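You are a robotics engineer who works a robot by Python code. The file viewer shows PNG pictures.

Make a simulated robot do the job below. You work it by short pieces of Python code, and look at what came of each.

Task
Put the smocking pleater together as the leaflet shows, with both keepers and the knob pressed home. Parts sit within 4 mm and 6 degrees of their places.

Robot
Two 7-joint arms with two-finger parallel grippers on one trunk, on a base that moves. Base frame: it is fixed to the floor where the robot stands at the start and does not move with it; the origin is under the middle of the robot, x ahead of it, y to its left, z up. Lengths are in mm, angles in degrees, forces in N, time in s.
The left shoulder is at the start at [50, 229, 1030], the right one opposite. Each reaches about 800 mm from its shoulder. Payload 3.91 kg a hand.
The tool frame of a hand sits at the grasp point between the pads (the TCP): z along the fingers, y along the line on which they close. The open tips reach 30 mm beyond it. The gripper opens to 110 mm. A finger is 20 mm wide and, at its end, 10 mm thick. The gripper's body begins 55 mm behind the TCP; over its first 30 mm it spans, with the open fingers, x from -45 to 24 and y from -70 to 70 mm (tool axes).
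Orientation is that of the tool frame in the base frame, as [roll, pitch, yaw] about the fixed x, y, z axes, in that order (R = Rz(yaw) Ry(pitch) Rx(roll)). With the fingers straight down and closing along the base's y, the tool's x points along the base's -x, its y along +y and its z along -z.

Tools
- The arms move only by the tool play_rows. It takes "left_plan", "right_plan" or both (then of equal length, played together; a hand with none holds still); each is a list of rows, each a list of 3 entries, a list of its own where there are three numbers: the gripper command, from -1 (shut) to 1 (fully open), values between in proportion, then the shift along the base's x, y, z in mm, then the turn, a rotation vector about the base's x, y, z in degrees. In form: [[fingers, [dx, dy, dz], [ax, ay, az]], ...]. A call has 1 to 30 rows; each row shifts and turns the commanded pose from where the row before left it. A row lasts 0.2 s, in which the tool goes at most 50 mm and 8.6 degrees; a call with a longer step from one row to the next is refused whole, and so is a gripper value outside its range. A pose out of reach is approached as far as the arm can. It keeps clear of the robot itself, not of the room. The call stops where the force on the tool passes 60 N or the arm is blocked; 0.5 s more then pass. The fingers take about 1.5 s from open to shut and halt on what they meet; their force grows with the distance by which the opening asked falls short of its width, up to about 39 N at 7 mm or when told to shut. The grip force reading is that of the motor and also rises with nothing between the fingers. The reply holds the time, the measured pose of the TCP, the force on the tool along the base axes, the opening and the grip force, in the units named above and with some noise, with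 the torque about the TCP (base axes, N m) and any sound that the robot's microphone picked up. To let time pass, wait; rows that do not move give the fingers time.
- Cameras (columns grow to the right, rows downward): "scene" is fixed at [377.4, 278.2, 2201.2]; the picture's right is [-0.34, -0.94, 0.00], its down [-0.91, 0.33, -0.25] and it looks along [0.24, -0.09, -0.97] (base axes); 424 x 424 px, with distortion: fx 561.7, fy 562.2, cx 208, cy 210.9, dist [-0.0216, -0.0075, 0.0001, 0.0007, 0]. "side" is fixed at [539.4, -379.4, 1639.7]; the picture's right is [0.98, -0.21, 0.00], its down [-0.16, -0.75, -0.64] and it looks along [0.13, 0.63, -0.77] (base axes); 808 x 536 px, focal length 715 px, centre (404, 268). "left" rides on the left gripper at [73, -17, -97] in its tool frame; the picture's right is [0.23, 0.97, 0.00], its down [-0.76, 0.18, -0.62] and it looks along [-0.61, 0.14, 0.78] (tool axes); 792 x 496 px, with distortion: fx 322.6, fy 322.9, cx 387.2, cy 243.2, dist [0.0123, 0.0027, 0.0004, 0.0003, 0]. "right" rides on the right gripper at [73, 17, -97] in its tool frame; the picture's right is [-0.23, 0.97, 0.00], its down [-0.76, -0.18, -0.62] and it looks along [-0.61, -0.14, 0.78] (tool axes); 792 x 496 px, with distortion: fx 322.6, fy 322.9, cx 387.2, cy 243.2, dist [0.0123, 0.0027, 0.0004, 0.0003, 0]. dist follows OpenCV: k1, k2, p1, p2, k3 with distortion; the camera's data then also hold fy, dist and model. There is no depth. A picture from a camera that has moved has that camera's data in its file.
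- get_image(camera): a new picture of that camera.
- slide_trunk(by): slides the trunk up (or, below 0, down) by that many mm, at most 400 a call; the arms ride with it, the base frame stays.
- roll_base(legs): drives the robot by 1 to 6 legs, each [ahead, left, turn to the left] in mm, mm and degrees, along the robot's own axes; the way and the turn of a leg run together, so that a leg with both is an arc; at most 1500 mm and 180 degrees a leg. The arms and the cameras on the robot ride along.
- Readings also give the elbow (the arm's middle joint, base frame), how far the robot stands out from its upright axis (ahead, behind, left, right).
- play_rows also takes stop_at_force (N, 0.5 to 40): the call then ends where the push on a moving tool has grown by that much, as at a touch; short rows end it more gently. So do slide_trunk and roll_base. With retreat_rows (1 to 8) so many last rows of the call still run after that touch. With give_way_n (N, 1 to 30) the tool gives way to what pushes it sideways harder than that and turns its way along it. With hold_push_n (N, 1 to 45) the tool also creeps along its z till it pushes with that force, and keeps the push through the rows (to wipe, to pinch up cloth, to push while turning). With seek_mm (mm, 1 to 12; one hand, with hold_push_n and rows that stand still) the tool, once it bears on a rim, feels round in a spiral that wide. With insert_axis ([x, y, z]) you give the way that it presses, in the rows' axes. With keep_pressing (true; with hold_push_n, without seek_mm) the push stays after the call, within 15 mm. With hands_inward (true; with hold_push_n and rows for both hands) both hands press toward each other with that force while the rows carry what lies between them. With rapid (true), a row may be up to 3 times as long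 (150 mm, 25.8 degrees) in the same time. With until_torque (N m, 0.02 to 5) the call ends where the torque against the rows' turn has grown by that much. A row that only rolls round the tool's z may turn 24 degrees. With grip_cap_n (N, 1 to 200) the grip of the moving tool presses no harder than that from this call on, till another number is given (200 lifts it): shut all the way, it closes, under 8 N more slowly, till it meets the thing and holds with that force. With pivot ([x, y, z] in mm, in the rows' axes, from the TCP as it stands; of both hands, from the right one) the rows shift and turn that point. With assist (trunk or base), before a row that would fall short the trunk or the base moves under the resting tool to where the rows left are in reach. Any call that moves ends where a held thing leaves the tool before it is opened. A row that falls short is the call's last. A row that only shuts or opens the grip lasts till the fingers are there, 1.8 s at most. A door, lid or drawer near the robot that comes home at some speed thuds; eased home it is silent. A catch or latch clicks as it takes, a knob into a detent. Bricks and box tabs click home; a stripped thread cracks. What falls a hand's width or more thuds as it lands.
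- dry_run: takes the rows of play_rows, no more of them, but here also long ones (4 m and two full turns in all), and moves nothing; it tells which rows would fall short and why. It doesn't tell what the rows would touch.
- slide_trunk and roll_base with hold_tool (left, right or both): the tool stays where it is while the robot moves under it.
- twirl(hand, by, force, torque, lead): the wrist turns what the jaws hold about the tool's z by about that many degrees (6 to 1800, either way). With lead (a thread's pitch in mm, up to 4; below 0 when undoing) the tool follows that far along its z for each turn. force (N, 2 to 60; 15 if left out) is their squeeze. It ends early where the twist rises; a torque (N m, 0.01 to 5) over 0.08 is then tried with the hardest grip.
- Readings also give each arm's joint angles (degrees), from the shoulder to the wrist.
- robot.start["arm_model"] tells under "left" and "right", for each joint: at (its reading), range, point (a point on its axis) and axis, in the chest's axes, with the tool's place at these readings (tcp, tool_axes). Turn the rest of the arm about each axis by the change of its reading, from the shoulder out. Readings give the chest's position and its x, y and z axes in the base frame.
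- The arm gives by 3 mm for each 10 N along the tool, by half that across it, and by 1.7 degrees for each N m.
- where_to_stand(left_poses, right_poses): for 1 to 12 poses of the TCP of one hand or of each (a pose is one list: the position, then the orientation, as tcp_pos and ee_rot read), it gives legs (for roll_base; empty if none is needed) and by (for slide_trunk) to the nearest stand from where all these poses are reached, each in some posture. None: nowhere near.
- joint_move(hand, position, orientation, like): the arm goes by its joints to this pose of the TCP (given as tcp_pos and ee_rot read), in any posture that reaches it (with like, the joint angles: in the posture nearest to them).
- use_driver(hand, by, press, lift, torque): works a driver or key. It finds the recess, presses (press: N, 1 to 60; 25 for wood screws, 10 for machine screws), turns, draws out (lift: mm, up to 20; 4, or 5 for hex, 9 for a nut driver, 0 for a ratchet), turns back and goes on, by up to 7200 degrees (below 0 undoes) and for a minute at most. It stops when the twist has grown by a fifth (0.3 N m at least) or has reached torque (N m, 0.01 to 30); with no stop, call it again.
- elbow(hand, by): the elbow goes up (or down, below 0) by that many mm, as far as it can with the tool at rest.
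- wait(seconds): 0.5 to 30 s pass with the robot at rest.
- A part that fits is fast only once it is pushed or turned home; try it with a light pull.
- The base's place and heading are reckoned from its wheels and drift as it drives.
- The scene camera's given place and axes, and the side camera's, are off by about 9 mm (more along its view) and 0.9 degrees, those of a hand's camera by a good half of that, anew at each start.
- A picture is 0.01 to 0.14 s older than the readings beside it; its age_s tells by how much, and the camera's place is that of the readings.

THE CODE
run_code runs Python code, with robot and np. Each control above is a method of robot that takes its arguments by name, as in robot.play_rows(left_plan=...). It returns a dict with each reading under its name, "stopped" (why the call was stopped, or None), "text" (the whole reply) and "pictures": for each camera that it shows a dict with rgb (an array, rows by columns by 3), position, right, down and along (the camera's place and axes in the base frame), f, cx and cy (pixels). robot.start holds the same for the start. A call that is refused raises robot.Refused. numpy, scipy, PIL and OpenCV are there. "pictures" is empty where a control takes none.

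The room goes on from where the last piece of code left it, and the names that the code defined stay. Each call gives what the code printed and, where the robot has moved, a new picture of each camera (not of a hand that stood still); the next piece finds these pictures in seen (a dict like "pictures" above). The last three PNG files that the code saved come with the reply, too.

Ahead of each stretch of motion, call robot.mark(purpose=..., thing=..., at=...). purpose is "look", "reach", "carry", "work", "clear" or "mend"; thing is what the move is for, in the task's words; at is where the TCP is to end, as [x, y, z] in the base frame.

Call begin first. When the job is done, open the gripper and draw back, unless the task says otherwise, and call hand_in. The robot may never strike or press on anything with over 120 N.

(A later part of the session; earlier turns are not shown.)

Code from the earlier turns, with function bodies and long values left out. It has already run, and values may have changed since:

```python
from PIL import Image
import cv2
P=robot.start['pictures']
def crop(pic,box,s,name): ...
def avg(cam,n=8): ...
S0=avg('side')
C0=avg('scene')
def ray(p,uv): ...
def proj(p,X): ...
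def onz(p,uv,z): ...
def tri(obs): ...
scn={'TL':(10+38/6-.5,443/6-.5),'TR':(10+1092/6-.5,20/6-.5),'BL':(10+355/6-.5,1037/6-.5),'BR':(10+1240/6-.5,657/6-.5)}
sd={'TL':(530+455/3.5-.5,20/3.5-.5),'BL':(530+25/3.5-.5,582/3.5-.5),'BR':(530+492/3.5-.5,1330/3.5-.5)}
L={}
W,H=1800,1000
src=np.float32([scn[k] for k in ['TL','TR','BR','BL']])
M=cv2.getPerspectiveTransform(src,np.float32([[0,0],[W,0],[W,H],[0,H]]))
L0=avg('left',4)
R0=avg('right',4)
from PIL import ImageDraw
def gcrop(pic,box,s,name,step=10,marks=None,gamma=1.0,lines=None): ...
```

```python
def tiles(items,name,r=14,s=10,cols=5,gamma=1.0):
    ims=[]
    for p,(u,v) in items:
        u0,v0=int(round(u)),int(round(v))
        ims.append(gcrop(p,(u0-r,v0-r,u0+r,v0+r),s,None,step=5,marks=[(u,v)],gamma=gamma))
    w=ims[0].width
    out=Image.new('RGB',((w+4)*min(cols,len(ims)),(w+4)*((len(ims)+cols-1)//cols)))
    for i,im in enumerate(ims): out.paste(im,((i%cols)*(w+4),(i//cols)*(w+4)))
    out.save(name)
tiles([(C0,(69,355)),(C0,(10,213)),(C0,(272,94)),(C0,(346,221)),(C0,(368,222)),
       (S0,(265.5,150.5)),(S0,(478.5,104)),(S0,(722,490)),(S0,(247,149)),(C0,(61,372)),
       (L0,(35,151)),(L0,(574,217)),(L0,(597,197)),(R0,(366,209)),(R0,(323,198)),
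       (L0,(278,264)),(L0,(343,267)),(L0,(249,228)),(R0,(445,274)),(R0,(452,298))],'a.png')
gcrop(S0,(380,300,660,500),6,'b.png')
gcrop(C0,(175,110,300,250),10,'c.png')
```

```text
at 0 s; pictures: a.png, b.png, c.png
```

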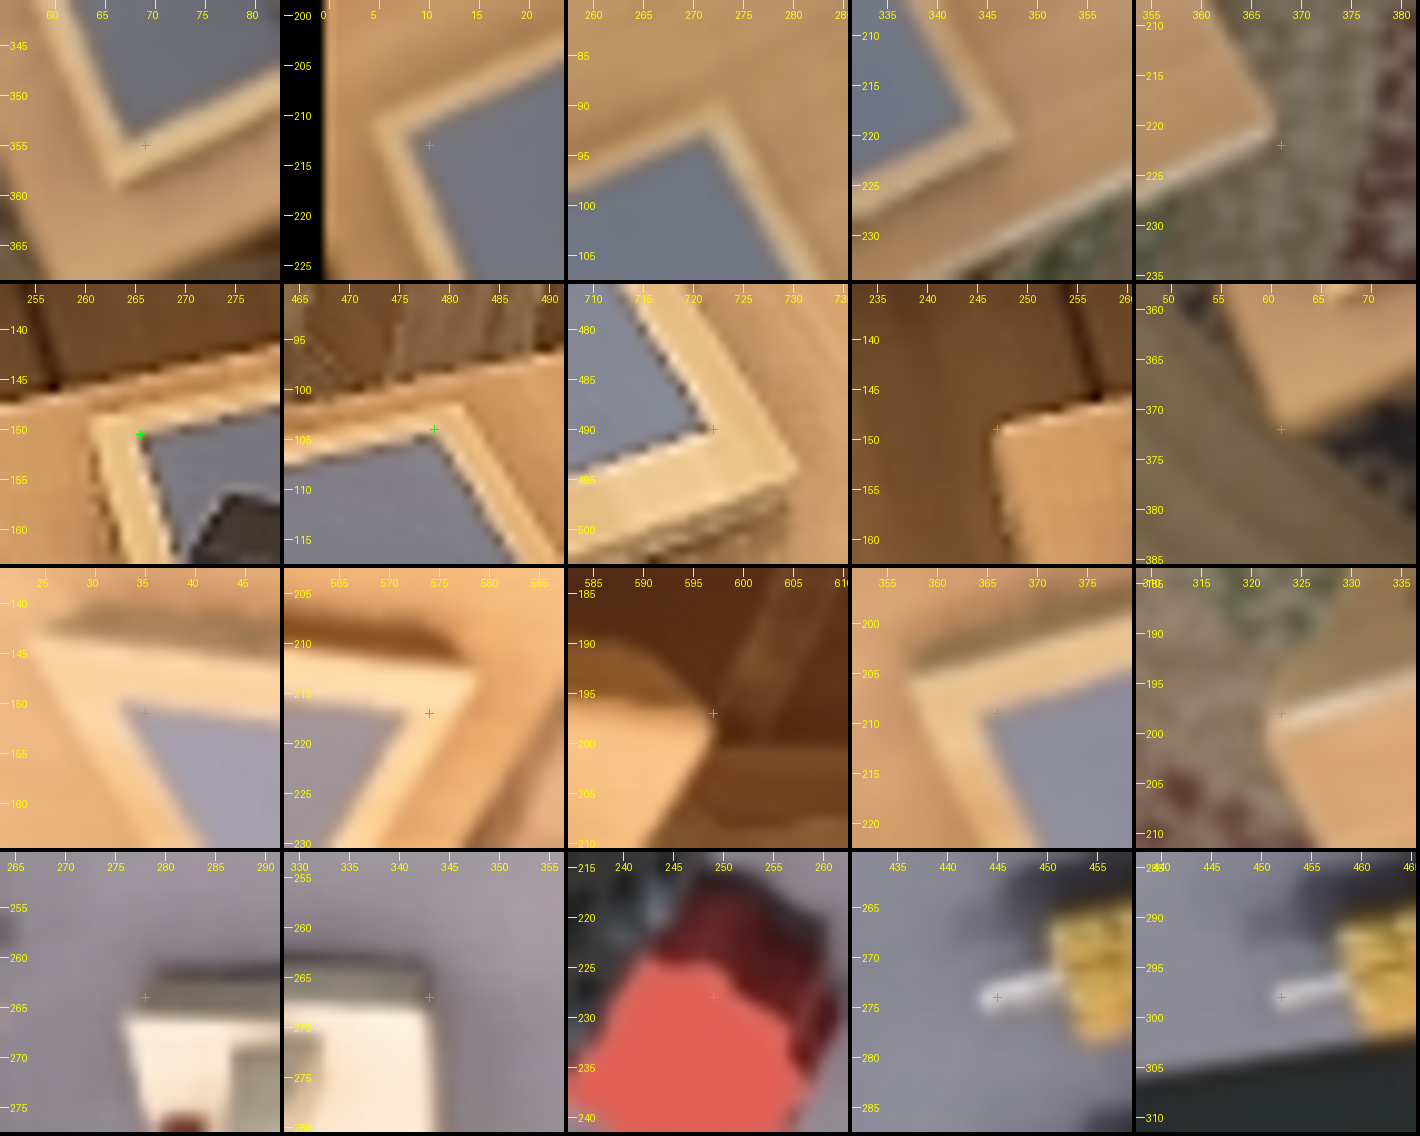

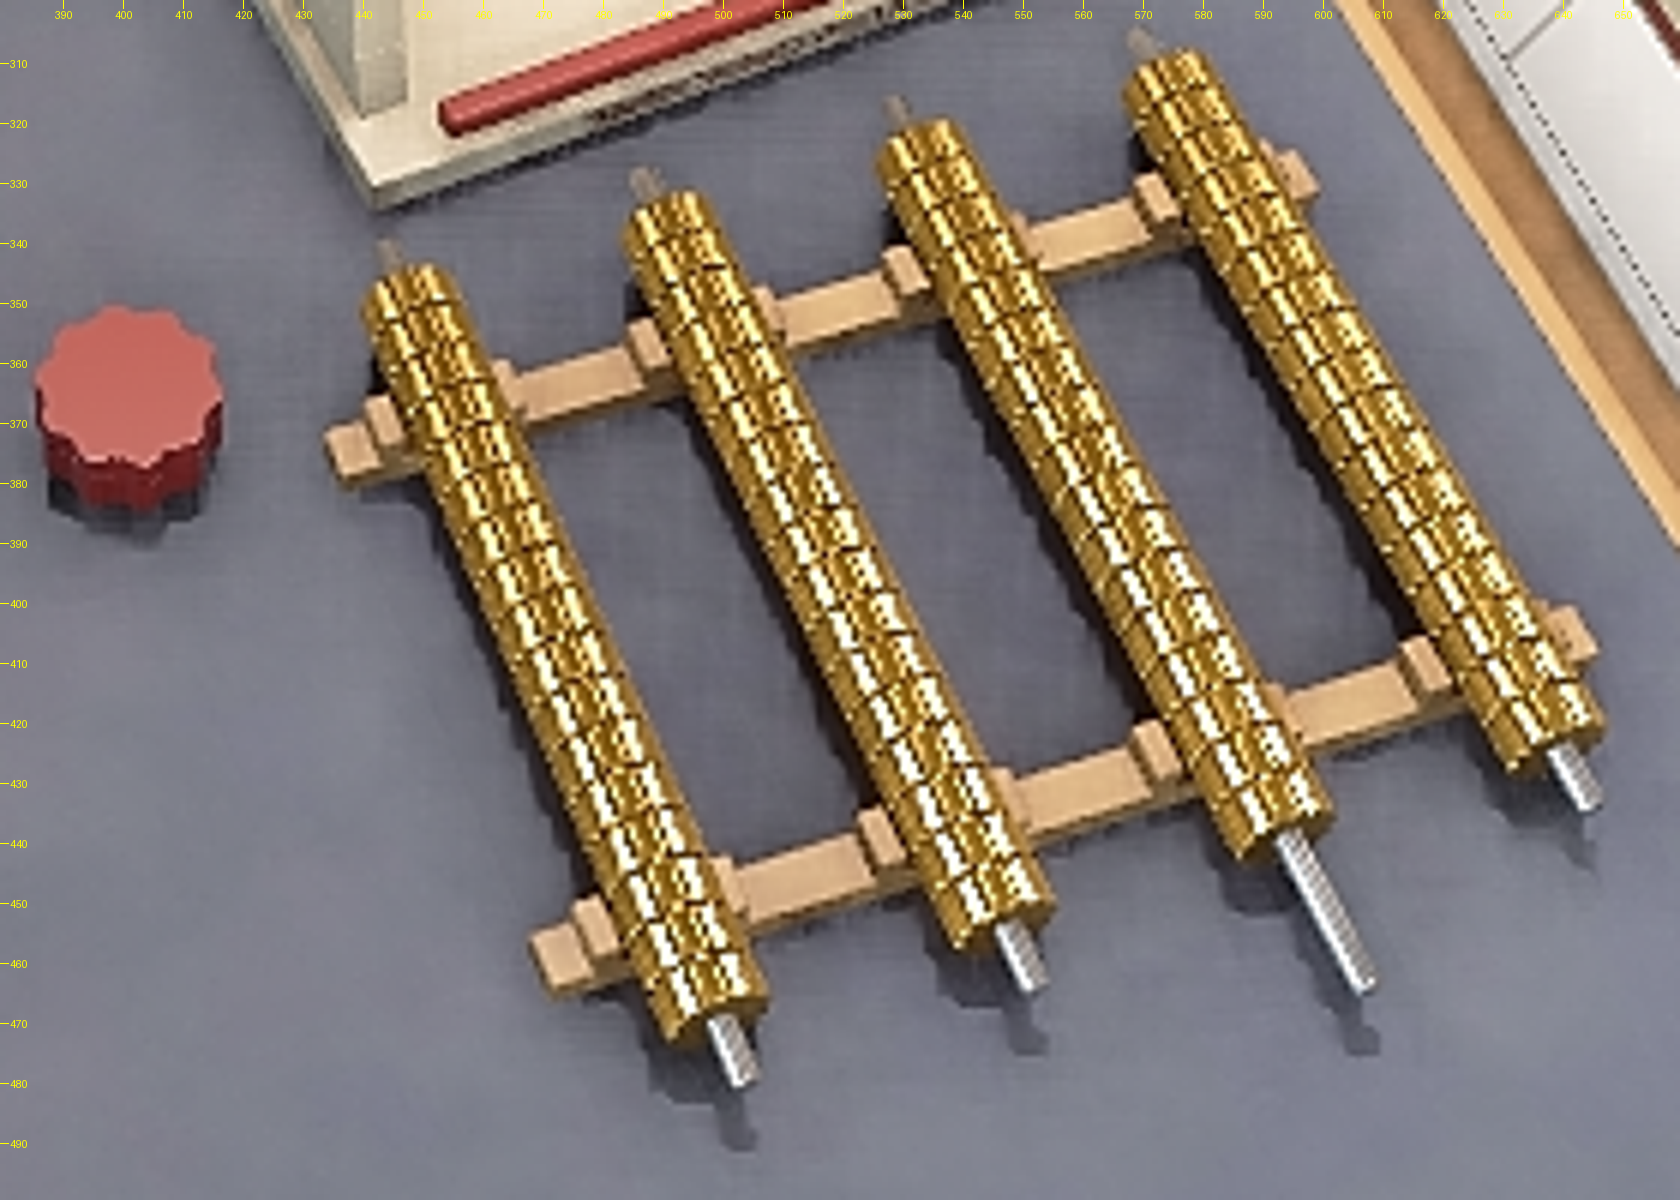

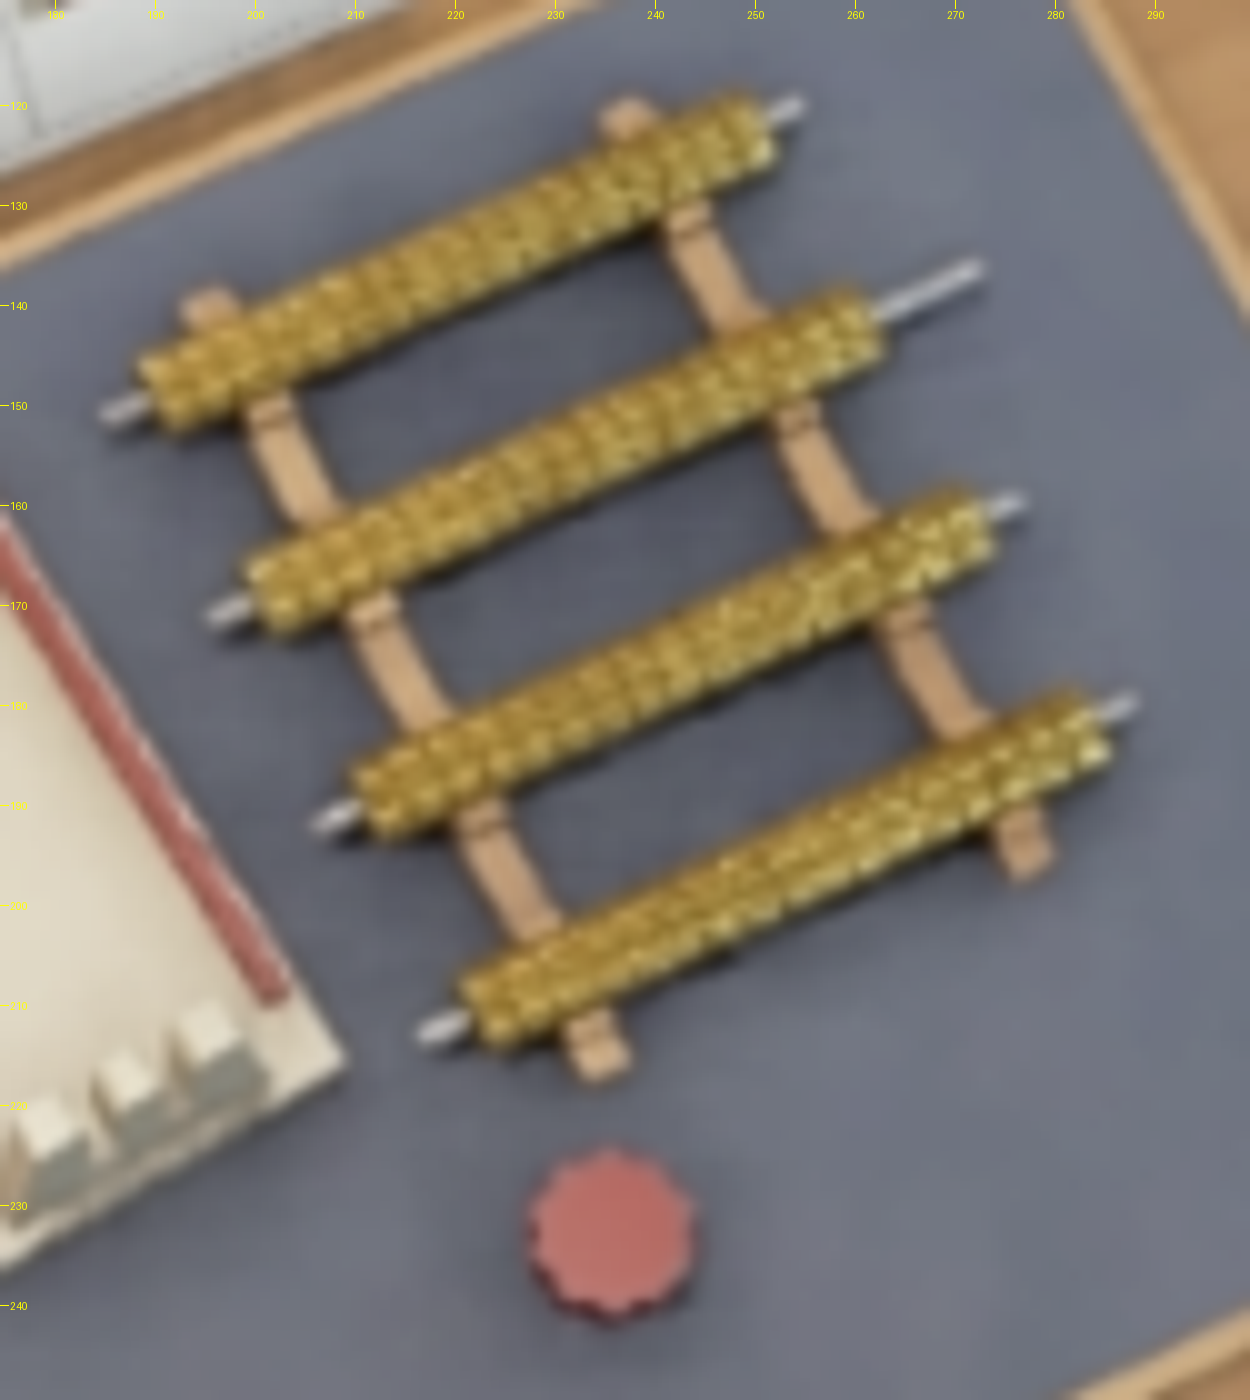

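```python
from scipy.optimize import least_squares
from scipy.spatial.transform import Rotation as Rot
np.set_printoptions(precision=1,suppress=True,linewidth=160)
def px(box,s,x,y): return (box[0]+x/s-.5,box[1]+y/s-.5)
sa=lambda x,y:px((400,200),8,x,y); cb=lambda x,y:px((120,135),12,x,y)
sb=lambda x,y:px((380,300),6,x,y); cc=lambda x,y:px((175,110),10,x,y); sc=lambda x,y:px((240,90),5,x,y)
OB={
'mNL':{'C':(67.3,354.5),'S':(265.4,150.4),'L':(572,216.6)},
'mFL':{'C':(7.5,211.8),'S':(478.5,104.2)},
'mFR':{'C':(271.3,92.2),'S':(721.7,490.0)},
'mNR':{'C':(343.3,218.3),'L':(32.2,149.6),'R':(364,209)},
'fNF':{'C':cb(1078,972),'S':sa(340,1043),'L':(275.6,265.8)},
'fNB':{'C':cb(618,1247),'S':sa(76,580),'L':(343,268)},
'fFF':{'C':cb(558,153),'S':sa(1425,650)},
'r1a':{'C':cc(418,1036),'S':sb(386,252)},
'r1b':{'C':cc(1137,703),'S':sb(745,1078),'R':(443.3,274.1)},
'r2a':{'C':cc(313,826),'S':sb(642,180)},
'r2b':{'C':cc(1025,500),'S':sb(1035,985),'R':(451.3,298)},
'r3a':{'C':cc(207,620),'S':sb(893,107)},
'r3b':{'C':cc(982,266),'S':sb(1365,986)},
'r4a':{'C':cc(101,416),'S':sb(1138,40)},
'r4b':{'C':cc(804,103),'S':sb(1591,802)},
'knob':{'C':cc(612,1230),'S':sb(129,385)},
'pF1':{'C':cb(428,168),'S':sa(1328,317)},
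'pF2':{'C':cb(334,219),'S':sa(1266,234)},
'pF3':{'C':cb(242,268),'S':sa(1198,151)},
'pN1':{'C':cb(912,938),'S':sa(322,668)},
'pN2':{'C':cb(815,996),'S':sa(265,572)},
'pN3':{'C':cb(718,1050),'S':sa(211,478)},
'k1':{'C':px((70,100),5,203,461),'S':sc(1286,547)},
'k2':{'C':px((70,100),5,90,1158),'S':sc(241,362)},
'TL':{'C':scn['TL'],'S':sd['TL']},'BL':{'C':scn['BL'],'S':sd['BL']},'BR':{'C':scn['BR'],'S':sd['BR']},
}
CAM={'C':C0,'S':S0,'L':L0,'R':R0}
def adj(p,d):
    q=dict(p);Rm=Rot.from_rotvec(np.radians(d[3:6])).as_matrix()
    q['position']=np.array(p['position'])+d[:3]
    for k in('right','down','along'):q[k]=Rm@np.array(p[k])
    return q
names=list(OB);cn=list(CAM)
X0=np.array([tri([(CAM[c],uv) for c,uv in OB[n].items()])[0] for n in names])
def res(x):
    cams={c:adj(CAM[c],x[6*i:6*i+6]) for i,c in enumerate(cn)}
    X=dict(zip(names,x[24:].reshape(-1,3)));r=[]
    for n in names:
        for c,uv in OB[n].items(): r+=list((proj(cams[c],X[n])[0]-uv)/(0.4 if n not in('TL','BL','BR') else 1))
    for i,c in enumerate(cn):
        k=1 if c in'CS' else .55
        r+=list(x[6*i:6*i+3]/(6*k))+list(x[6*i+3:6*i+6]/(.55*k))
    for g in(['mNL','mFL','mFR','mNR'],['fNF','fNB','fFF'],['r1a','r1b','r2a','r2b','r3a','r3b','r4a','r4b'],['pF1','pF2','pF3','pN1','pN2','pN3']):
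        z=np.array([X[n][2] for n in g]); r+=list((z-z.mean())/.3)
    return np.array(r)
s=least_squares(res,np.r_[np.zeros(24),X0.ravel()])
print(s.cost,len(s.fun)); print(np.round(s.x[:24].reshape(4,6),2))
X=dict(zip(names,s.x[24:].reshape(-1,3)))
for n in names: print(n,X[n])
DC={c:s.x[6*i:6*i+6] for i,c in enumerate(cn)}
Sa=adj(S0,DC['S']);Ca=adj(C0,DC['C'])
```

```text
21.40295756488598 165
[[-2.  -3.8 -2.5 -0.7 -0.  -0.7]
 [-6.5 -4.2  1.9 -0.4  0.4 -0.4]
 [-0.   2.9  3.2 -0.  -0.2  0.5]
 [ 2.6 -0.5 -3.  -0.1  0.1 -0.1]]
mNL [499.8 565.5 836.9]
mFL [884.4 605.1 836.9]
mFR [ 959.2 -141.9  836.8]
mNR [ 574.2 -179.1  836.8]
fNF [695.6 135.5 851.7]
fNB [674.6 243.6 851.4]
fFF [902.9 175.6 851.5]
r1a [693.2 115.9 855.5]
r1b [712.5 -82.2 855.7]
r2a [753.2 121.7 855.5]
r2b [772.8 -76.2 855.7]
r3a [813.6 128.2 855.6]
r3b [834.9 -90.4 855.6]
r4a [874.  134.1 855.5]
r4b [893.7 -64.1 855.7]
knob [630.2  90.9 861.4]
pF1 [886.  206.1 910. ]
pF2 [882.4 227.  910. ]
pF3 [877.9 248.3 910. ]
pN1 [699.4 169.8 910. ]
pN2 [695.1 191.5 910. ]
pN3 [691.3 213.2 910. ]
k1 [835.7 345.8 862.4]
k2 [532.5 500.4 862. ]
TL [1081.4  442.8 1097.4]
BL [932.9 430.5 834.9]
BR [971.7  12.  825.8]
at 0 s; pictures: none, as the robot has not moved
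```

```python
pts=[[x,y,250] for x in(0,100,200,300) for y in(-300,-200,-100,0,100,200,300)]
gcrop(C0,(150,260,424,424),5,'a.png',step=20,marks=proj(Ca,pts),gamma=0.6)
print(proj(Ca,[[300,0,250],[200,0,250],[300,0,0],[295,0,300]]))
for nm,p,c in(('tNR',Ca,(367.5,220.5)),('tNL',Ca,(61,372.5)),('tNLs',Sa,(246.6,149))):
    print(nm,onz(p,c,829))
for pose in ([882,227,915,180,0,180],[930,237,880,180,0,190],[790,210,880,180,0,190],[883,35,860,180,0,95],[883,35,860,180,0,275]):
    print(pose,robot.where_to_stand(left_poses=[pose])['text'],'|',robot.where_to_stand(right_poses=[pose])['text'])
```

```text
[[285.8 353.1]
 [297.3 382. ]
 [276.3 354. ]
 [288.6 354.3]]
tNR [ 549.2 -236.7  829. ]
tNL [466.4 593.  829. ]
tNLs [468.  585.8 829. ]
[882, 227, 915, 180, 0, 180] legs: [[150.0, 150.0, 0.0], [0.0, 0.0, -60.0]]
by: 0.0 | legs: [[150.0, 225.0, 0.0], [0.0, 0.0, 60.0]]
by: 0.0
[930, 237, 880, 180, 0, 190] legs: [[150.0, 150.0, 0.0], [0.0, 0.0, -60.0]]
by: 0.0 | legs: [[150.0, 225.0, 0.0], [0.0, 0.0, 60.0]]
by: 0.0
[790, 210, 880, 180, 0, 190] legs: [[150.0, 0.0, 0.0], [0.0, 0.0, -30.0]]
by: 0.0 | legs: [[150.0, 300.0, 0.0], [0.0, 0.0, 30.0]]
by: 0.0
[883, 35, 860, 180, 0, 95] legs: [[225.0, -150.0, 0.0], [0.0, 0.0, -30.0]]
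by: 0.0 | legs: [[150.0, 75.0, 0.0], [0.0, 0.0, 60.0]]
by: 0.0
[883, 35, 860, 180, 0, 275] legs: [[225.0, -150.0, 0.0], [0.0, 0.0, -30.0]]
by: 0.0 | legs: [[150.0, 75.0, 0.0], [0.0, 0.0, 60.0]]
by: 0.0
at 0 s; pictures: scene, side, a.png
```

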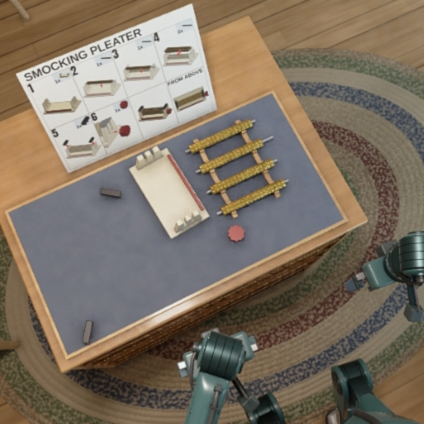

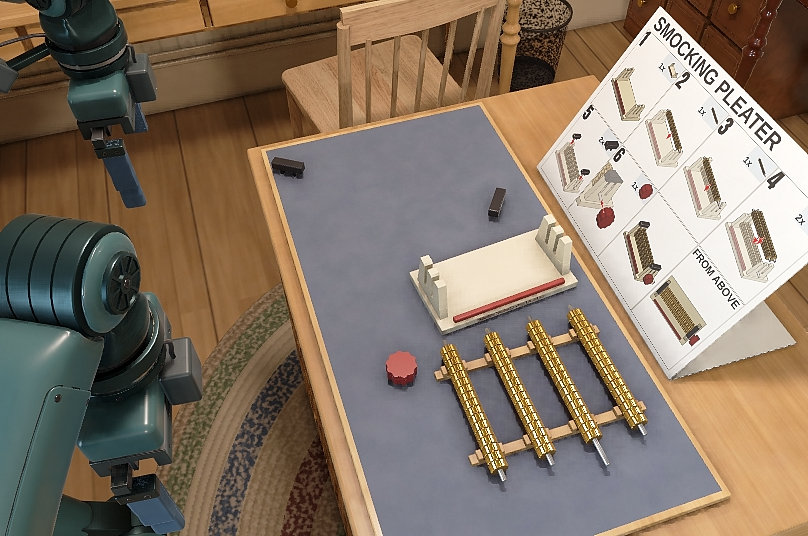

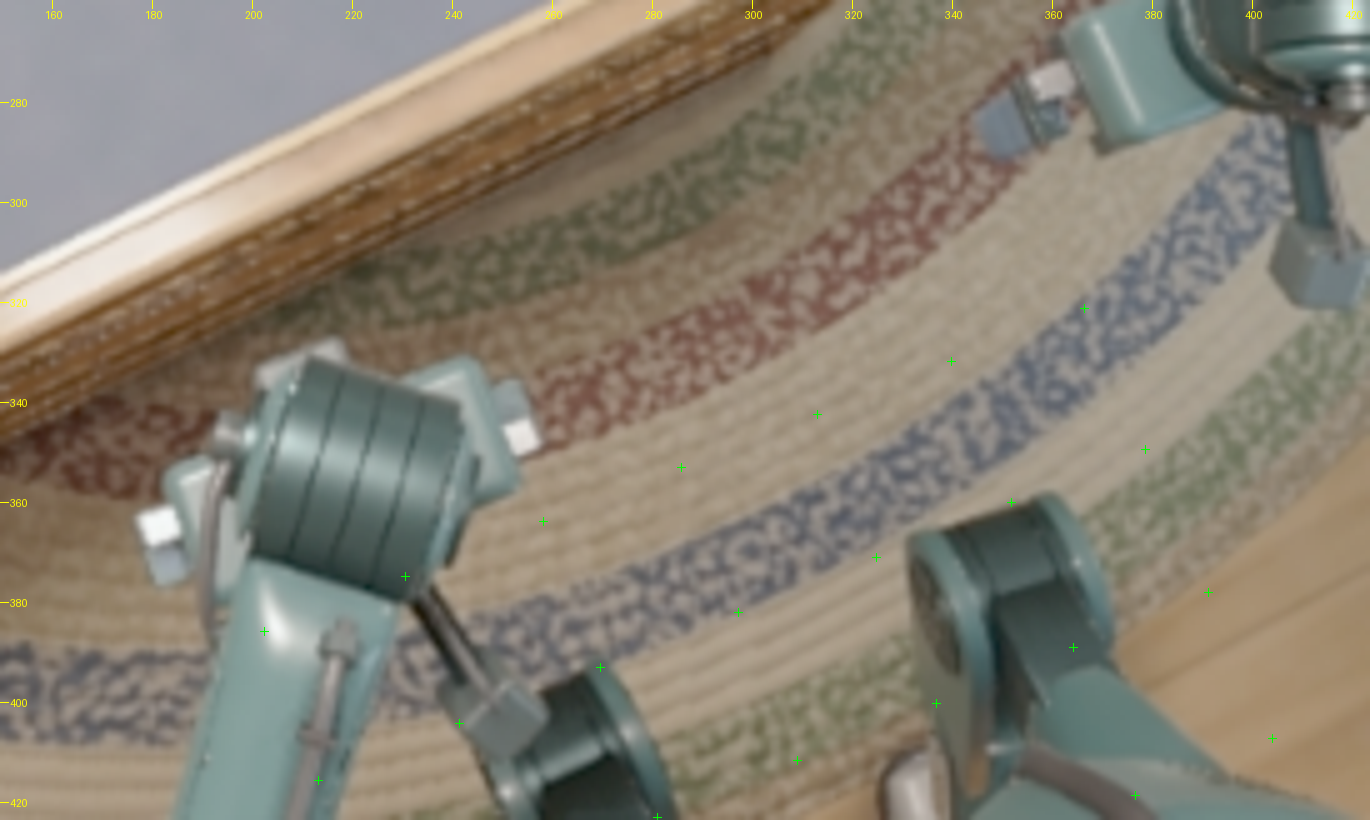

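```python
AM=robot.start['arm_model']
def fk(hand,q,all=False):
    m=AM[hand];R=np.eye(3);t=np.zeros(3);pts=[]
    for i in range(7):
        a=np.array(m['axis'][i]);p=np.array(m['point'][i])
        pts.append(R@p+t)
        Ri=Rot.from_rotvec(a/np.linalg.norm(a)*np.radians(q[i]-m['at'][i])).as_matrix()
        t=t+R@(p-Ri@p);R=R@Ri
    T=R@np.array(m['tcp'])+t;Rt=R@np.array(m['tool_axes']).T
    return (T,Rt,pts) if all else (T,Rt)
def Rz(a):return Rot.from_euler('z',a,degrees=True).as_matrix()
def Ry(a):return Rot.from_euler('y',a,degrees=True).as_matrix()
def Rx(a):return Rot.from_euler('x',a,degrees=True).as_matrix()
def rpy(e):return Rot.from_euler('xyz',e,degrees=True).as_matrix()
def down(yaw):return rpy([180,0,yaw])
def ik(hand,p,R,stand,q0):
    Rb=Rz(stand[2]);pl=Rb.T@(np.array(p)-np.array([stand[0],stand[1],stand[3]]));Rl=Rb.T@R
    lo,hi=np.array(AM[hand]['range']).T
    q0=np.clip(q0,lo+1,hi-1)
    def f(q):
        T,Rt=fk(hand,q)
        return np.r_[T-pl,np.degrees(Rot.from_matrix(Rt@Rl.T).as_rotvec())*3,(q-q0)*.004,np.maximum(0,np.abs(q-(lo+hi)/2)-((hi-lo)/2-20))*.03]
    s=least_squares(f,q0,bounds=(lo,hi),x_scale=10)
    el=Rb@fk(hand,s.x,True)[2][3]+np.array([stand[0],stand[1],stand[3]])
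    return s.x,np.linalg.norm(s.fun[:6]),el
FY=10.9
ax=Rz(FY)[:,0]
seq=[('r1',[703,17,880],down(95.6)),('pl',[789,215,900],down(190.9)),('r3',[823,29,880],down(95.6)),
('plT',[792,185,895],Rot.from_rotvec(ax*np.radians(40)).as_matrix()@down(190.9)),('r4',[884,35,880],down(95.6)),
('k1',[836,346,882],down(150)),('far',[882,227,942],down(190.9)),('k2',[532,500,882],down(240)),('near',[695,191,942],down(190.9)),('knobin',[930,228,895],down(190.9))]
for hand,stand in(('right',(215,215,30,1070)),('right',(230,230,20,1070)),('left',(220,100,-25,1070)),('left',(235,70,-15,1070))):
    print(hand,stand);q=np.array(AM[hand]['at'])
    for n,p,R in seq:
        q,e,el=ik(hand,p,R,stand,q);print('  ',n,np.round(q),round(e,1),np.round(el))
def pose(p,R): return list(map(float,p))+list(map(float,Rot.from_matrix(R).as_euler('xyz',degrees=True)))
ps=[pose(p,R) for n,p,R in seq]
print(robot.where_to_stand(right_poses=ps)['text']);print(robot.where_to_stand(left_poses=ps)['text'])
print(robot.where_to_stand(left_poses=ps,right_poses=[[630,91,880,180,0,180]])['text'])
print(robot.where_to_stand(right_poses=ps,left_poses=[[630,91,880,180,0,180]])['text'])
```

```text
right (215, 215, 30, 1070)
   r1 [ 104.   94. -103.  122.  -90.   91.  -37.] 0.0 [ 528. -227. 1065.]
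   pl [  98.   52.  -98.   92.  -85.   88. -121.] 0.0 [ 666.  -59. 1096.]
   r3 [  98.   77. -100.   93.  -88.   88.  -50.] 0.0 [ 599. -171. 1079.]
   plT [  82.   73.  -85.   94.  -59.   63. -149.] 0.0 [ 612. -156. 1056.]
   r4 [ 94.  67. -96.  74. -88.  88. -59.] 0.0 [ 632. -129. 1077.]
   k1 [ 92.  25. -94.  57. -87.  89. -88.] 0.0 [ 680.   89. 1079.]
   far [  98.   40.  -93.   61.  -86.   95. -140.] 0.0 [ 680.    6. 1104.]
   k2 [  92.   -0.  -92.   82.  -87.   88. -127.] 0.0 [ 630.  216. 1081.]
   near [ 101.   61.  -92.  115.  -82.   95. -107.] 0.0 [ 645. -104. 1102.]
   knobin [  93.   31.  -95.   39.  -86.   90. -152.] 0.0 [ 683.   57. 1083.]
right (230, 230, 20, 1070)
   r1 [ 102.   80. -103.  118.  -89.   88.  -38.] 0.0 [ 527. -227. 1081.]
   pl [  97.   39.  -97.   87.  -84.   88. -124.] 0.0 [ 653.  -53. 1099.]
   r3 [  97.   63. -100.   88.  -87.   87.  -51.] 0.0 [ 594. -166. 1086.]
   plT [  78.   59.  -79.   89.  -63.   67. -148.] 0.0 [ 605. -150. 1037.]
   r4 [ 92.  53. -93.  68. -89.  89. -61.] 0.0 [ 626. -120. 1075.]
   k1 [ 91.  10. -92.  48. -88.  89. -93.] 0.0 [ 657.  104. 1074.]
   far [  97.   25.  -91.   52.  -86.   95. -144.] 0.0 [ 664.   22. 1104.]
   k2 [  91.  -11.  -91.   78.  -89.   89. -131.] 0.0 [ 610.  210. 1074.]
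   near [  98.   49.  -89.  111.  -82.   95. -109.] 0.0 [ 634. -102. 1103.]
   knobin [  92.   11.  -92.   21.  -88.   91. -162.] 0.0 [ 659.   98. 1079.]
left (220, 100, -25, 1070)
   r1 [-66. 147.  59. 101. 107. -66.   0.] 15.8 [ 654.  321. 1170.]
   pl [-48. 129.  34.  97. 114. -68.  65.] 0.0 [ 608.  431. 1193.]
   r3 [-66. 147.  52.  83. 114. -62. -20.] 35.4 [ 655.  322. 1168.]
   plT [ -66.  147.   48.   83.  104. -100.   74.] 18.8 [ 655.  322. 1167.]
   r4 [-66. 147.  49.  75. 117. -58. -29.] 55.5 [ 655.  322. 1167.]
   k1 [-46. 116.  28.  85. 111. -72.   3.] 0.0 [ 584.  485. 1158.]
   far [-55. 137.  38.  68. 124. -77.  46.] 0.0 [ 632.  383. 1191.]
   k2 [ -62.   37.   83.  135.   81. -113.   76.] 0.0 [261. 557. 956.]
   near [-48. 119.  52. 117. 107. -82.  84.] 0.0 [ 591.  471. 1170.]
   knobin [-66. 147.  29.  50. 138. -72.  33.] 0.3 [ 656.  327. 1162.]
left (235, 70, -15, 1070)
   r1 [-66. 147.  61. 107. 105. -60.  -3.] 47.4 [ 624.  362. 1171.]
   pl [-55. 138.  42.  92. 116. -68.  60.] 0.0 [ 592.  416. 1194.]
   r3 [-66. 147.  56.  91. 110. -55. -21.] 70.8 [ 624.  363. 1169.]
   plT [-66. 147.  55.  90.  99. -96.  72.] 51.5 [ 625.  363. 1169.]
   r4 [-66. 147.  54.  84. 112. -51. -28.] 91.9 [ 625.  364. 1168.]
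   k1 [-53. 132.  28.  78. 123. -66.  -5.] 0.0 [ 576.  448. 1184.]
   far [-63. 147.  47.  61. 123. -79.  42.] 0.0 [ 620.  366. 1179.]
   k2 [ -58.   49.   76.  131.   81. -111.   76.] 0.0 [257. 558. 966.]
   near [-50. 130.  52. 113. 111. -76.  78.] 0.0 [ 565.  454. 1197.]
   knobin [-66. 147.  42.  60. 126. -66.  39.] 29.9 [ 625.  366. 1165.]
legs: [[150.0, 225.0, 0.0], [0.0, 0.0, 60.0]]
by: 0.0
legs: [[150.0, 75.0, 0.0], [0.0, 0.0, -60.0]]
by: 0.0
legs: None
by: None
legs: None
by: None
at 0 s; pictures: scene, side
```

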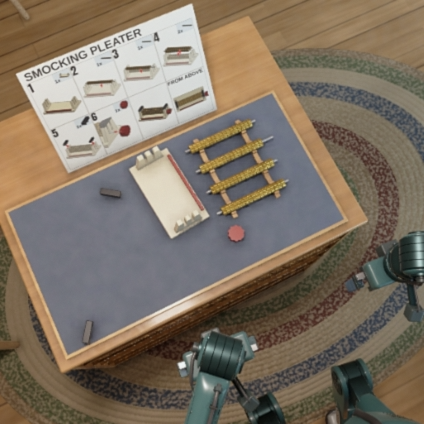

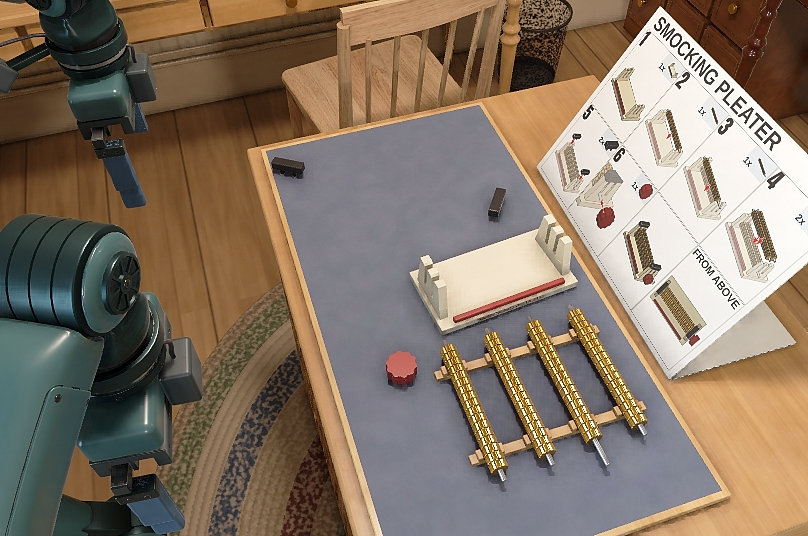

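```python
for x in (700,760,800,830,860):
  for y in (0,200):
    r=robot.where_to_stand(left_poses=[[x,y+229,880,180,0,180]],right_poses=[[x,y-229,880,180,0,180]]);print(x,y,r['text'].replace('\n',' '))
def tilt(yaw,t,head):  # fingers lean so that they point toward heading 'head' by t
    return Rot.from_rotvec(Rz(head)[:,1]*np.radians(-t)).as_matrix()@down(yaw)
for stand in((215,190,25,1060),(215,150,30,1060),(215,215,30,1060)):
  for q0 in (AM['left']['at'],[100,40,100,95,85,-88,40]):
    print(stand,q0);q=np.array(q0,float)
    for n,p,R in [('k2',[532,500,882],down(240)),('knob',[624,95,880],tilt(150,20,-30)),('knob0',[630,91,880],down(150)),('brace',[675,187,925],tilt(190.9,50,10.9)),('brace2',[675,187,925],tilt(160,50,-20))]:
        q,e,el=ik('left',p,R,stand,q);print('  ',n,np.round(q),round(e,1),np.round(el))
```

```text
700 0 legs: [[225.0, -150.0, 0.0]] by: 0.0
700 200 legs: [[150.0, 150.0, 0.0]] by: 0.0
760 0 legs: [[225.0, -150.0, 0.0]] by: 0.0
760 200 legs: [[150.0, 150.0, 0.0]] by: 0.0
800 0 legs: [[225.0, -150.0, 0.0]] by: 0.0
800 200 legs: None by: None
830 0 legs: [[225.0, -150.0, 0.0]] by: 0.0
830 200 legs: None by: None
860 0 legs: None by: None
860 200 legs: None by: None
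(215, 190, 25, 1060) [-15.63, 141.28, 44.97, 94.76, 141.24, -99.86, 37.67]
   k2 [-58. 147.  52. 111. 110. -65.  99.] 0.0 [ 308.  659. 1193.]
   knob [-66. 147.  69. 131.  80. -24.  49.] 243.2 [ 325.  663. 1163.]
   knob0 [-66. 147.  71. 129.  97. -30.  39.] 270.4 [ 325.  663. 1164.]
   brace [-66. 147.  70. 129.  46. -35.  97.] 195.9 [ 325.  663. 1164.]
   brace2 [-66. 147.  67. 126.  47. -23.  76.] 165.3 [ 325.  663. 1163.]
(215, 190, 25, 1060) [100, 40, 100, 95, 85, -88, 40]
   k2 [  79.  -23.  147.    2.  164. -115.   52.] 221.7 [465. 437. 989.]
   knob [  75.  -23.  147.    2.  164. -115.  -33.] 517.3 [460. 434. 968.]
   knob0 [  74.  -23.  147.    2.  164. -115.  -36.] 497.2 [458. 434. 962.]
   brace [ 92. -23. 147.   2.  75.  85. 166.] 258.7 [ 473.  441. 1053.]
   brace2 [ 87. -23. 147.   2.  87.  85. 130.] 214.9 [ 472.  440. 1029.]
(215, 150, 30, 1060) [-15.63, 141.28, 44.97, 94.76, 141.24, -99.86, 37.67]
   k2 [-64. 147.  58. 104. 109. -70.  91.] 0.0 [ 279.  630. 1170.]
   knob [-66. 147.  69. 131.  81. -24.  44.] 235.9 [ 283.  631. 1163.]
   knob0 [-66. 147.  71. 129.  97. -30.  35.] 264.7 [ 283.  631. 1164.]
   brace [-66. 147.  69. 128.  45. -33.  94.] 190.9 [ 283.  631. 1163.]
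   brace2 [-66. 147.  67. 126.  49. -20.  71.] 162.7 [ 283.  631. 1163.]
(215, 150, 30, 1060) [100, 40, 100, 95, 85, -88, 40]
   k2 [  81.  -23.  147.    2.  164. -115.   46.] 203.9 [444. 419. 996.]
   knob [  74.  -23.  147.    2.  164. -115.  -39.] 514.0 [437. 414. 966.]
   knob0 [  73.  -23.  147.    2.  164. -115.  -40.] 493.5 [435. 413. 961.]
   brace [ 91. -23. 147.   2.  77.  84. 159.] 251.8 [ 450.  422. 1049.]
   brace2 [ 87. -23. 147.   2.  89.  86. 125.] 206.4 [ 449.  421. 1026.]
(215, 215, 30, 1060) [-15.63, 141.28, 44.97, 94.76, 141.24, -99.86, 37.67]
   k2 [-66. 147.  65. 112. 105. -68. 102.] 19.8 [ 283.  696. 1162.]
   knob [-66. 147.  70. 134.  80. -21.  48.] 285.6 [ 283.  696. 1164.]
   knob0 [-66. 147.  72. 132.  96. -27.  38.] 311.9 [ 283.  695. 1164.]
   brace [-66. 147.  71. 131.  45. -31.  96.] 237.2 [ 283.  696. 1164.]
   brace2 [-66. 147.  69. 128.  47. -19.  74.] 210.4 [ 283.  696. 1163.]
(215, 215, 30, 1060) [100, 40, 100, 95, 85, -88, 40]
   k2 [  79.  -23.  147.    2.  164. -115.   47.] 230.3 [443. 483. 988.]
   knob [  72.  -23.  147.    2.  164. -115.  -38.] 571.4 [433. 477. 954.]
   knob0 [  71.  -23.  147.    2.  164. -115.  -39.] 553.2 [431. 476. 948.]
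   brace [ 87. -23. 147.   2.  86.  83. 151.] 290.2 [ 449.  486. 1030.]
   brace2 [ 83. -23. 147.   2.  97.  85. 118.] 244.6 [ 446.  485. 1006.]
at 0 s; pictures: scene, side
```

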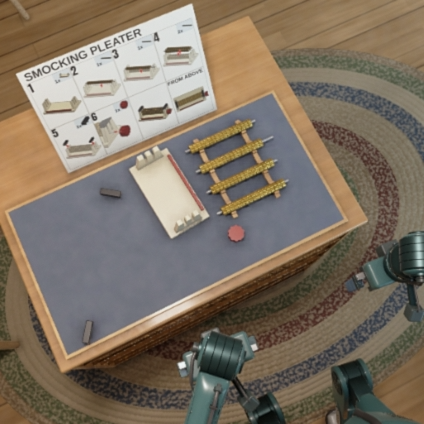

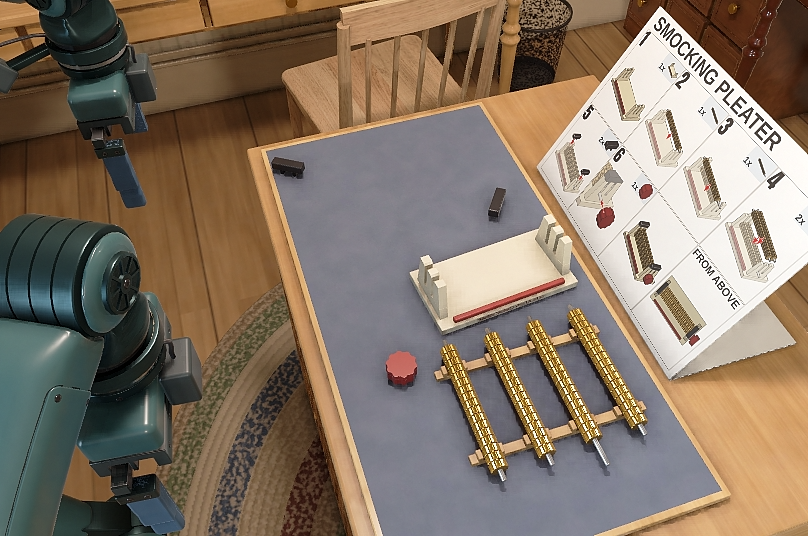

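```python
for z in(450,500,550,600,650):
    print(z,[onz(Ca,c,z)[:2] for c in((271,392),(332,366),(360,358),(372,388))])
rng=np.random.default_rng(0)
def multi(hand,p,R,stand,n=14):
    lo,hi=np.array(AM[hand]['range']).T;out=[]
    for i in range(n):
        q,e,el=ik(hand,p,R,stand,lo+(hi-lo)*(.15+.7*rng.random(7)))
        out.append((e,q,el,np.min(np.minimum(q-lo,hi-q))))
    out.sort(key=lambda o:(o[0]>1,-o[3] if o[0]<=1 else o[0]))
    return out
for o in multi('left',[450,229,900],down(180),(0,0,0,1060))[:8]: print(round(o[0],1),np.round(o[1]),np.round(o[2]))
```

```text
450 [array([219.1, 112.6]), array([223.4, -88. ]), array([ 214.7, -177.1]), array([ 122.4, -174.8])]
500 [array([223.6, 117.3]), array([227.7, -77.6]), array([ 219.3, -164.2]), array([ 129.7, -161.9])]
550 [array([228. , 121.9]), array([232.1, -67.3]), array([ 223.9, -151.2]), array([ 136.9, -149.1])]
600 [array([232.5, 126.5]), array([236.4, -56.9]), array([ 228.5, -138.3]), array([ 144.1, -136.3])]
650 [array([237. , 131.1]), array([240.8, -46.6]), array([ 233.1, -125.4]), array([ 151.4, -123.4])]
0.0 [ 103.   51. -101.  106.  -83.   87. -127.] [ 256.  458. 1102.]
0.0 [  99.   51.  -96.  106.  -84.   90. -126.] [ 257.  459. 1090.]
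0.0 [ 123.   45. -127.  106.  109.  -73.   50.] [ 250.  438. 1173.]
0.0 [  89.   51.  -83.  106.  -89.   96. -126.] [ 259.  459. 1058.]
0.0 [ 87.  51. -81. 106.  90. -97.  54.] [ 259.  458. 1052.]
0.0 [ 87.  51. -80. 106.  90. -97.  54.] [ 259.  458. 1051.]
0.0 [ 86.  51. -79. 106.  89. -98.  54.] [ 260.  458. 1048.]
36.7 [133. -23. 147.  99.  53.  64. 136.] [ 273.  118. 1246.]
at 0 s; pictures: none, as the robot has not moved
```

```python
def rax(v,a): return Rot.from_rotvec(np.array(v,float)/np.linalg.norm(v)*np.radians(a)).as_matrix()
def atp(c,R,off): return np.array(c,float)-R[:,2]*off
RT=rax(ax,38)@down(190.9)
RK=tilt(190.9,15,10.9)
seqL=[('r1',[703,17,880],down(95.6)),('pl',[787,220,900],down(190.9)),('r3',[823,29,880],down(95.6)),
('plT',atp([791,199,876],RT,24),RT),('r4',[884,35,880],down(95.6)),
('k1',[836,346,882],down(150)),('far',[882,227,942],down(190.9)),('k2',[532,500,882],down(240)),('near',[695,191,942],down(190.9)),('knobin',[930,228,895],down(190.9)),('knobinT',atp([930,228,875],RK,20),RK)]
seqR=[('knob',[624,88,880],tilt(210,15,30)),('knob0',[630,91,880],down(210)),('brace',[675,187,925],tilt(190.9,50,10.9)),('brace2',[675,180,925],tilt(220,50,40))]
for stand in((215,60,-20,1060),(215,60,-20,1110),(228,90,-12,1080)):
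    print(stand)
    for hand,sq,q in(('left',seqL,[110,40,-110,100,95,-85,0]),('right',seqR,AM['right']['at'])):
        q=np.array(q,float)
        for n,p,R in sq:
            q,e,el=ik(hand,p,R,stand,q);print('  ',n,np.round(q),round(e,1),np.round(el))
gcrop(L0,(0,30,620,260),2.5,'a.png',step=20,gamma=0.6)
```

```text
(215, 60, -20, 1060)
   r1 [ 104.   32. -106.   97.  101.  -80.   -3.] 0.0 [ 641.  307. 1119.]
   pl [ 110.   59. -112.   93.  100.  -85.   62.] 0.0 [ 585.  442. 1114.]
   r3 [  99.   26. -104.   66.  101.  -84.  -26.] 0.0 [ 648.  272. 1098.]
   plT [ 111.   27. -131.   74.  103. -102.   66.] 0.0 [ 636.  287. 1150.]
   r4 [  98.   16. -111.   39.  109.  -84.  -43.] 0.0 [ 646.  218. 1094.]
   k1 [ 109.   66. -115.   77.   99.  -84.   -2.] 0.0 [ 564.  471. 1099.]
   far [ 110.   44. -114.   60.  107.  -89.   44.] 0.0 [ 620.  374. 1132.]
   k2 [ 95. 133. -89. 127.  90. -95.  74.] 0.0 [ 237.  551. 1043.]
   near [105.  64. -94. 113. 100. -96.  80.] 0.0 [ 571.  463. 1098.]
   knobin [ 95.  35. -97.  37.  96. -91.  33.] 0.0 [ 644.  321. 1080.]
   knobinT [ 97.  47. -98.  64.  84. -79.  49.] 0.0 [ 624.  381. 1083.]
   knob [  95.   -7.  -94.   89.  -96.   75. -132.] 0.0 [ 489. -222. 1085.]
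   knob0 [  92.  -15.  -91.   72.  -87.   89. -143.] 0.0 [ 494. -177. 1072.]
   brace [  88.  -23.  -91.   84. -141.   79. -100.] 0.0 [ 492. -139. 1048.]
   brace2 [  87.  -10.  -90.   90. -130.   55. -128.] 0.0 [ 492. -206. 1045.]
(215, 60, -20, 1110)
   r1 [  99.   32. -109.   96.   96.  -75.   -2.] 0.0 [ 646.  302. 1145.]
   pl [ 105.   59. -114.   93.   97.  -79.   63.] 0.0 [ 590.  440. 1146.]
   r3 [  94.   26. -106.   65.   99.  -79.  -26.] 0.0 [ 650.  269. 1124.]
   plT [ 104.   27. -129.   72.  100.  -99.   68.] 0.0 [ 644.  284. 1168.]
   r4 [  92.   16. -109.   39.  106.  -80.  -43.] 0.0 [ 648.  216. 1115.]
   k1 [ 101.   66. -114.   76.   98.  -78.   -2.] 0.0 [ 568.  469. 1130.]
   far [ 104.   46. -112.   62.  104.  -84.   45.] 0.0 [ 623.  378. 1158.]
   k2 [ 83. 132. -96. 126.  87. -79.  74.] 0.0 [ 242.  552. 1130.]
   near [ 94.  65. -90. 115.  93. -92.  81.] 0.0 [ 572.  465. 1120.]
   knobin [ 88.  35. -92.  37.  91. -87.  33.] 0.0 [ 644.  321. 1100.]
   knobinT [ 88.  47. -93.  64.  79. -75.  50.] 0.0 [ 625.  381. 1101.]
   knob [  88.   -7.  -96.   89. -103.   74. -132.] 0.0 [ 490. -221. 1096.]
   knob0 [  84.  -15.  -91.   71.  -95.   88. -143.] 0.0 [ 493. -176. 1080.]
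   brace [  82.  -23.  -96.   82. -146.   76.  -97.] 0.0 [ 490. -137. 1071.]
   brace2 [  80.  -10.  -92.   89. -138.   53. -128.] 0.0 [ 488. -204. 1054.]
(228, 90, -12, 1080)
   r1 [  99.   16. -104.   86.  100.  -79.   -4.] 0.0 [ 632.  304. 1124.]
   pl [ 106.   42. -112.   87.  103.  -80.   64.] 0.0 [ 594.  445. 1140.]
   r3 [  95.    7. -104.   50.  103.  -83.  -31.] 0.0 [ 631.  258. 1103.]
   plT [ 106.   10. -130.   61.  107. -101.   64.] 0.0 [ 626.  277. 1150.]
   r4 [  91.  -10. -114.    8.  114.  -86.  -55.] 6.3 [ 605.  169. 1075.]
   k1 [  88.   18.  -81.    2.   82. -105.  -34.] 65.7 [ 635.  315. 1074.]
   far [ 94.  30. -87.  52.  90. -96.  45.] 0.0 [ 625.  380. 1101.]
   k2 [ 92. 120. -93. 132.  88. -90.  84.] 0.0 [ 250.  605. 1075.]
   near [ 97.  48. -89. 108.  96. -94.  83.] 0.0 [ 586.  470. 1107.]
   knobin [ 91.  12. -93.  15.  93. -90.  25.] 0.0 [ 635.  284. 1083.]
   knobinT [ 92.  30. -94.  55.  82. -78.  49.] 0.0 [ 625.  382. 1087.]
   knob [  96.    8.  -98.  103.  -99.   73. -124.] 0.0 [ 527. -229. 1107.]
   knob0 [  94.    1.  -96.   89.  -86.   84. -135.] 0.0 [ 536. -193. 1100.]
   brace [  86.   -9.  -93.   98. -144.   84.  -92.] 0.0 [ 539. -141. 1060.]
   brace2 [  88.    4.  -94.  104. -136.   57. -118.] 0.0 [ 532. -212. 1066.]
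at 0 s; pictures: a.png
```

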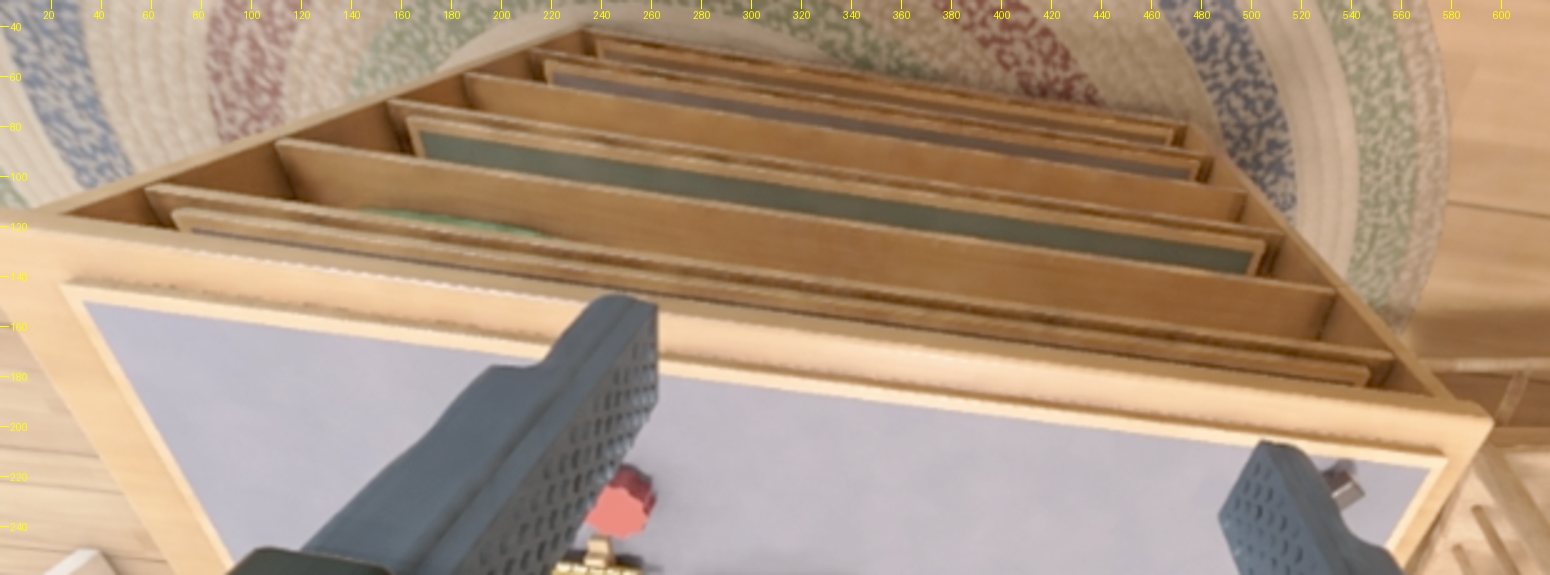

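```python
La=adj(L0,DC['L'])
print('cabinet foot',onz(La,(234,40),0),onz(La,(474,79),0),onz(La,(234,40),60),onz(La,(474,79),60))
robot.mark(purpose='reach',thing='first roller',at=[703,17,880])
r=robot.slide_trunk(by=60); print(r['text'])
r=robot.roll_base(legs=[[196,97,-20]],stop_at_force=None) if False else robot.roll_base(legs=[[196,97,-20]])
print(r['text'])
```

```text
cabinet foot [ 560.2 -225.2    0. ] [481.3 584.6   0. ] [ 547.5 -203.3   60. ] [472.5 567.5  60. ]
t: 1.3
left_tcp_pos: [371.0, 244.6, 1204.5]
left_ee_rot: [180.0, 0.0, -179.8]
left_contact_force: [-0.2, -0.7, -0.2]
left_ft_torque: [-0.02, 0.01, 0.0]
left_gripper_width: 110.0
left_grasp_force: 0.1
left_joint angles: [-15.6, 141.2, 44.9, 94.9, 141.2, -99.7, 37.7]
left_elbow: [132.3, 410.9, 1328.4]
right_tcp_pos: [405.1, -103.1, 1205.2]
right_ee_rot: [180.0, 0.1, 179.9]
right_contact_force: [-0.8, 0.0, 0.2]
right_ft_torque: [0.03, -0.03, -0.03]
right_gripper_width: 109.8
right_grasp_force: 0.0
right_joint angles: [124.9, 25.2, -81.3, 82.9, -58.8, 115.2, -112.5]
right_elbow: [284.2, -341.6, 1257.8]
trunk travel left (down, up): [-310.0, 193.0]
robot x, y, heading: [3.2, -1.4, -0.0]
stands out: [449.0, 295.0, 487.0, 409.0]
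chest position: [0.1, 0.4, 1090.9]
chest axes: [[1.0, 0.0, -0.0002], [0.0, 1.0, 0.0], [0.0002, 0.0, 1.0]]
t: 3.3
left_tcp_pos: [638.7, 164.7, 1204.2]
left_ee_rot: [180.0, 0.1, 160.3]
left_contact_force: [0.6, 0.2, 0.0]
left_ft_torque: [0.01, 0.02, -0.01]
left_gripper_width: 110.0
left_grasp_force: 0.0
left_joint angles: [-15.6, 141.3, 44.9, 94.8, 141.3, -99.8, 37.6]
left_elbow: [469.2, 405.2, 1329.6]
right_tcp_pos: [553.6, -172.6, 1205.3]
right_ee_rot: [-180.0, 0.1, 160.2]
right_contact_force: [0.8, -0.5, -0.5]
right_ft_torque: [0.02, 0.01, 0.0]
right_gripper_width: 109.8
right_grasp_force: 0.1
right_joint angles: [124.9, 25.2, -81.3, 82.9, -58.8, 115.2, -112.5]
right_elbow: [359.5, -356.4, 1257.7]
trunk travel left (down, up): [-310.0, 193.0]
robot x, y, heading: [206.4, 63.0, -19.9]
stands out: [449.0, 295.0, 487.0, 409.0]
chest position: [207.4, 62.1, 1090.2]
chest axes: [[0.941, -0.3383, -0.0003], [0.3383, 0.941, -0.0001], [0.0003, 0.0, 1.0]]
at 3 s; pictures: scene, right, left, side
```

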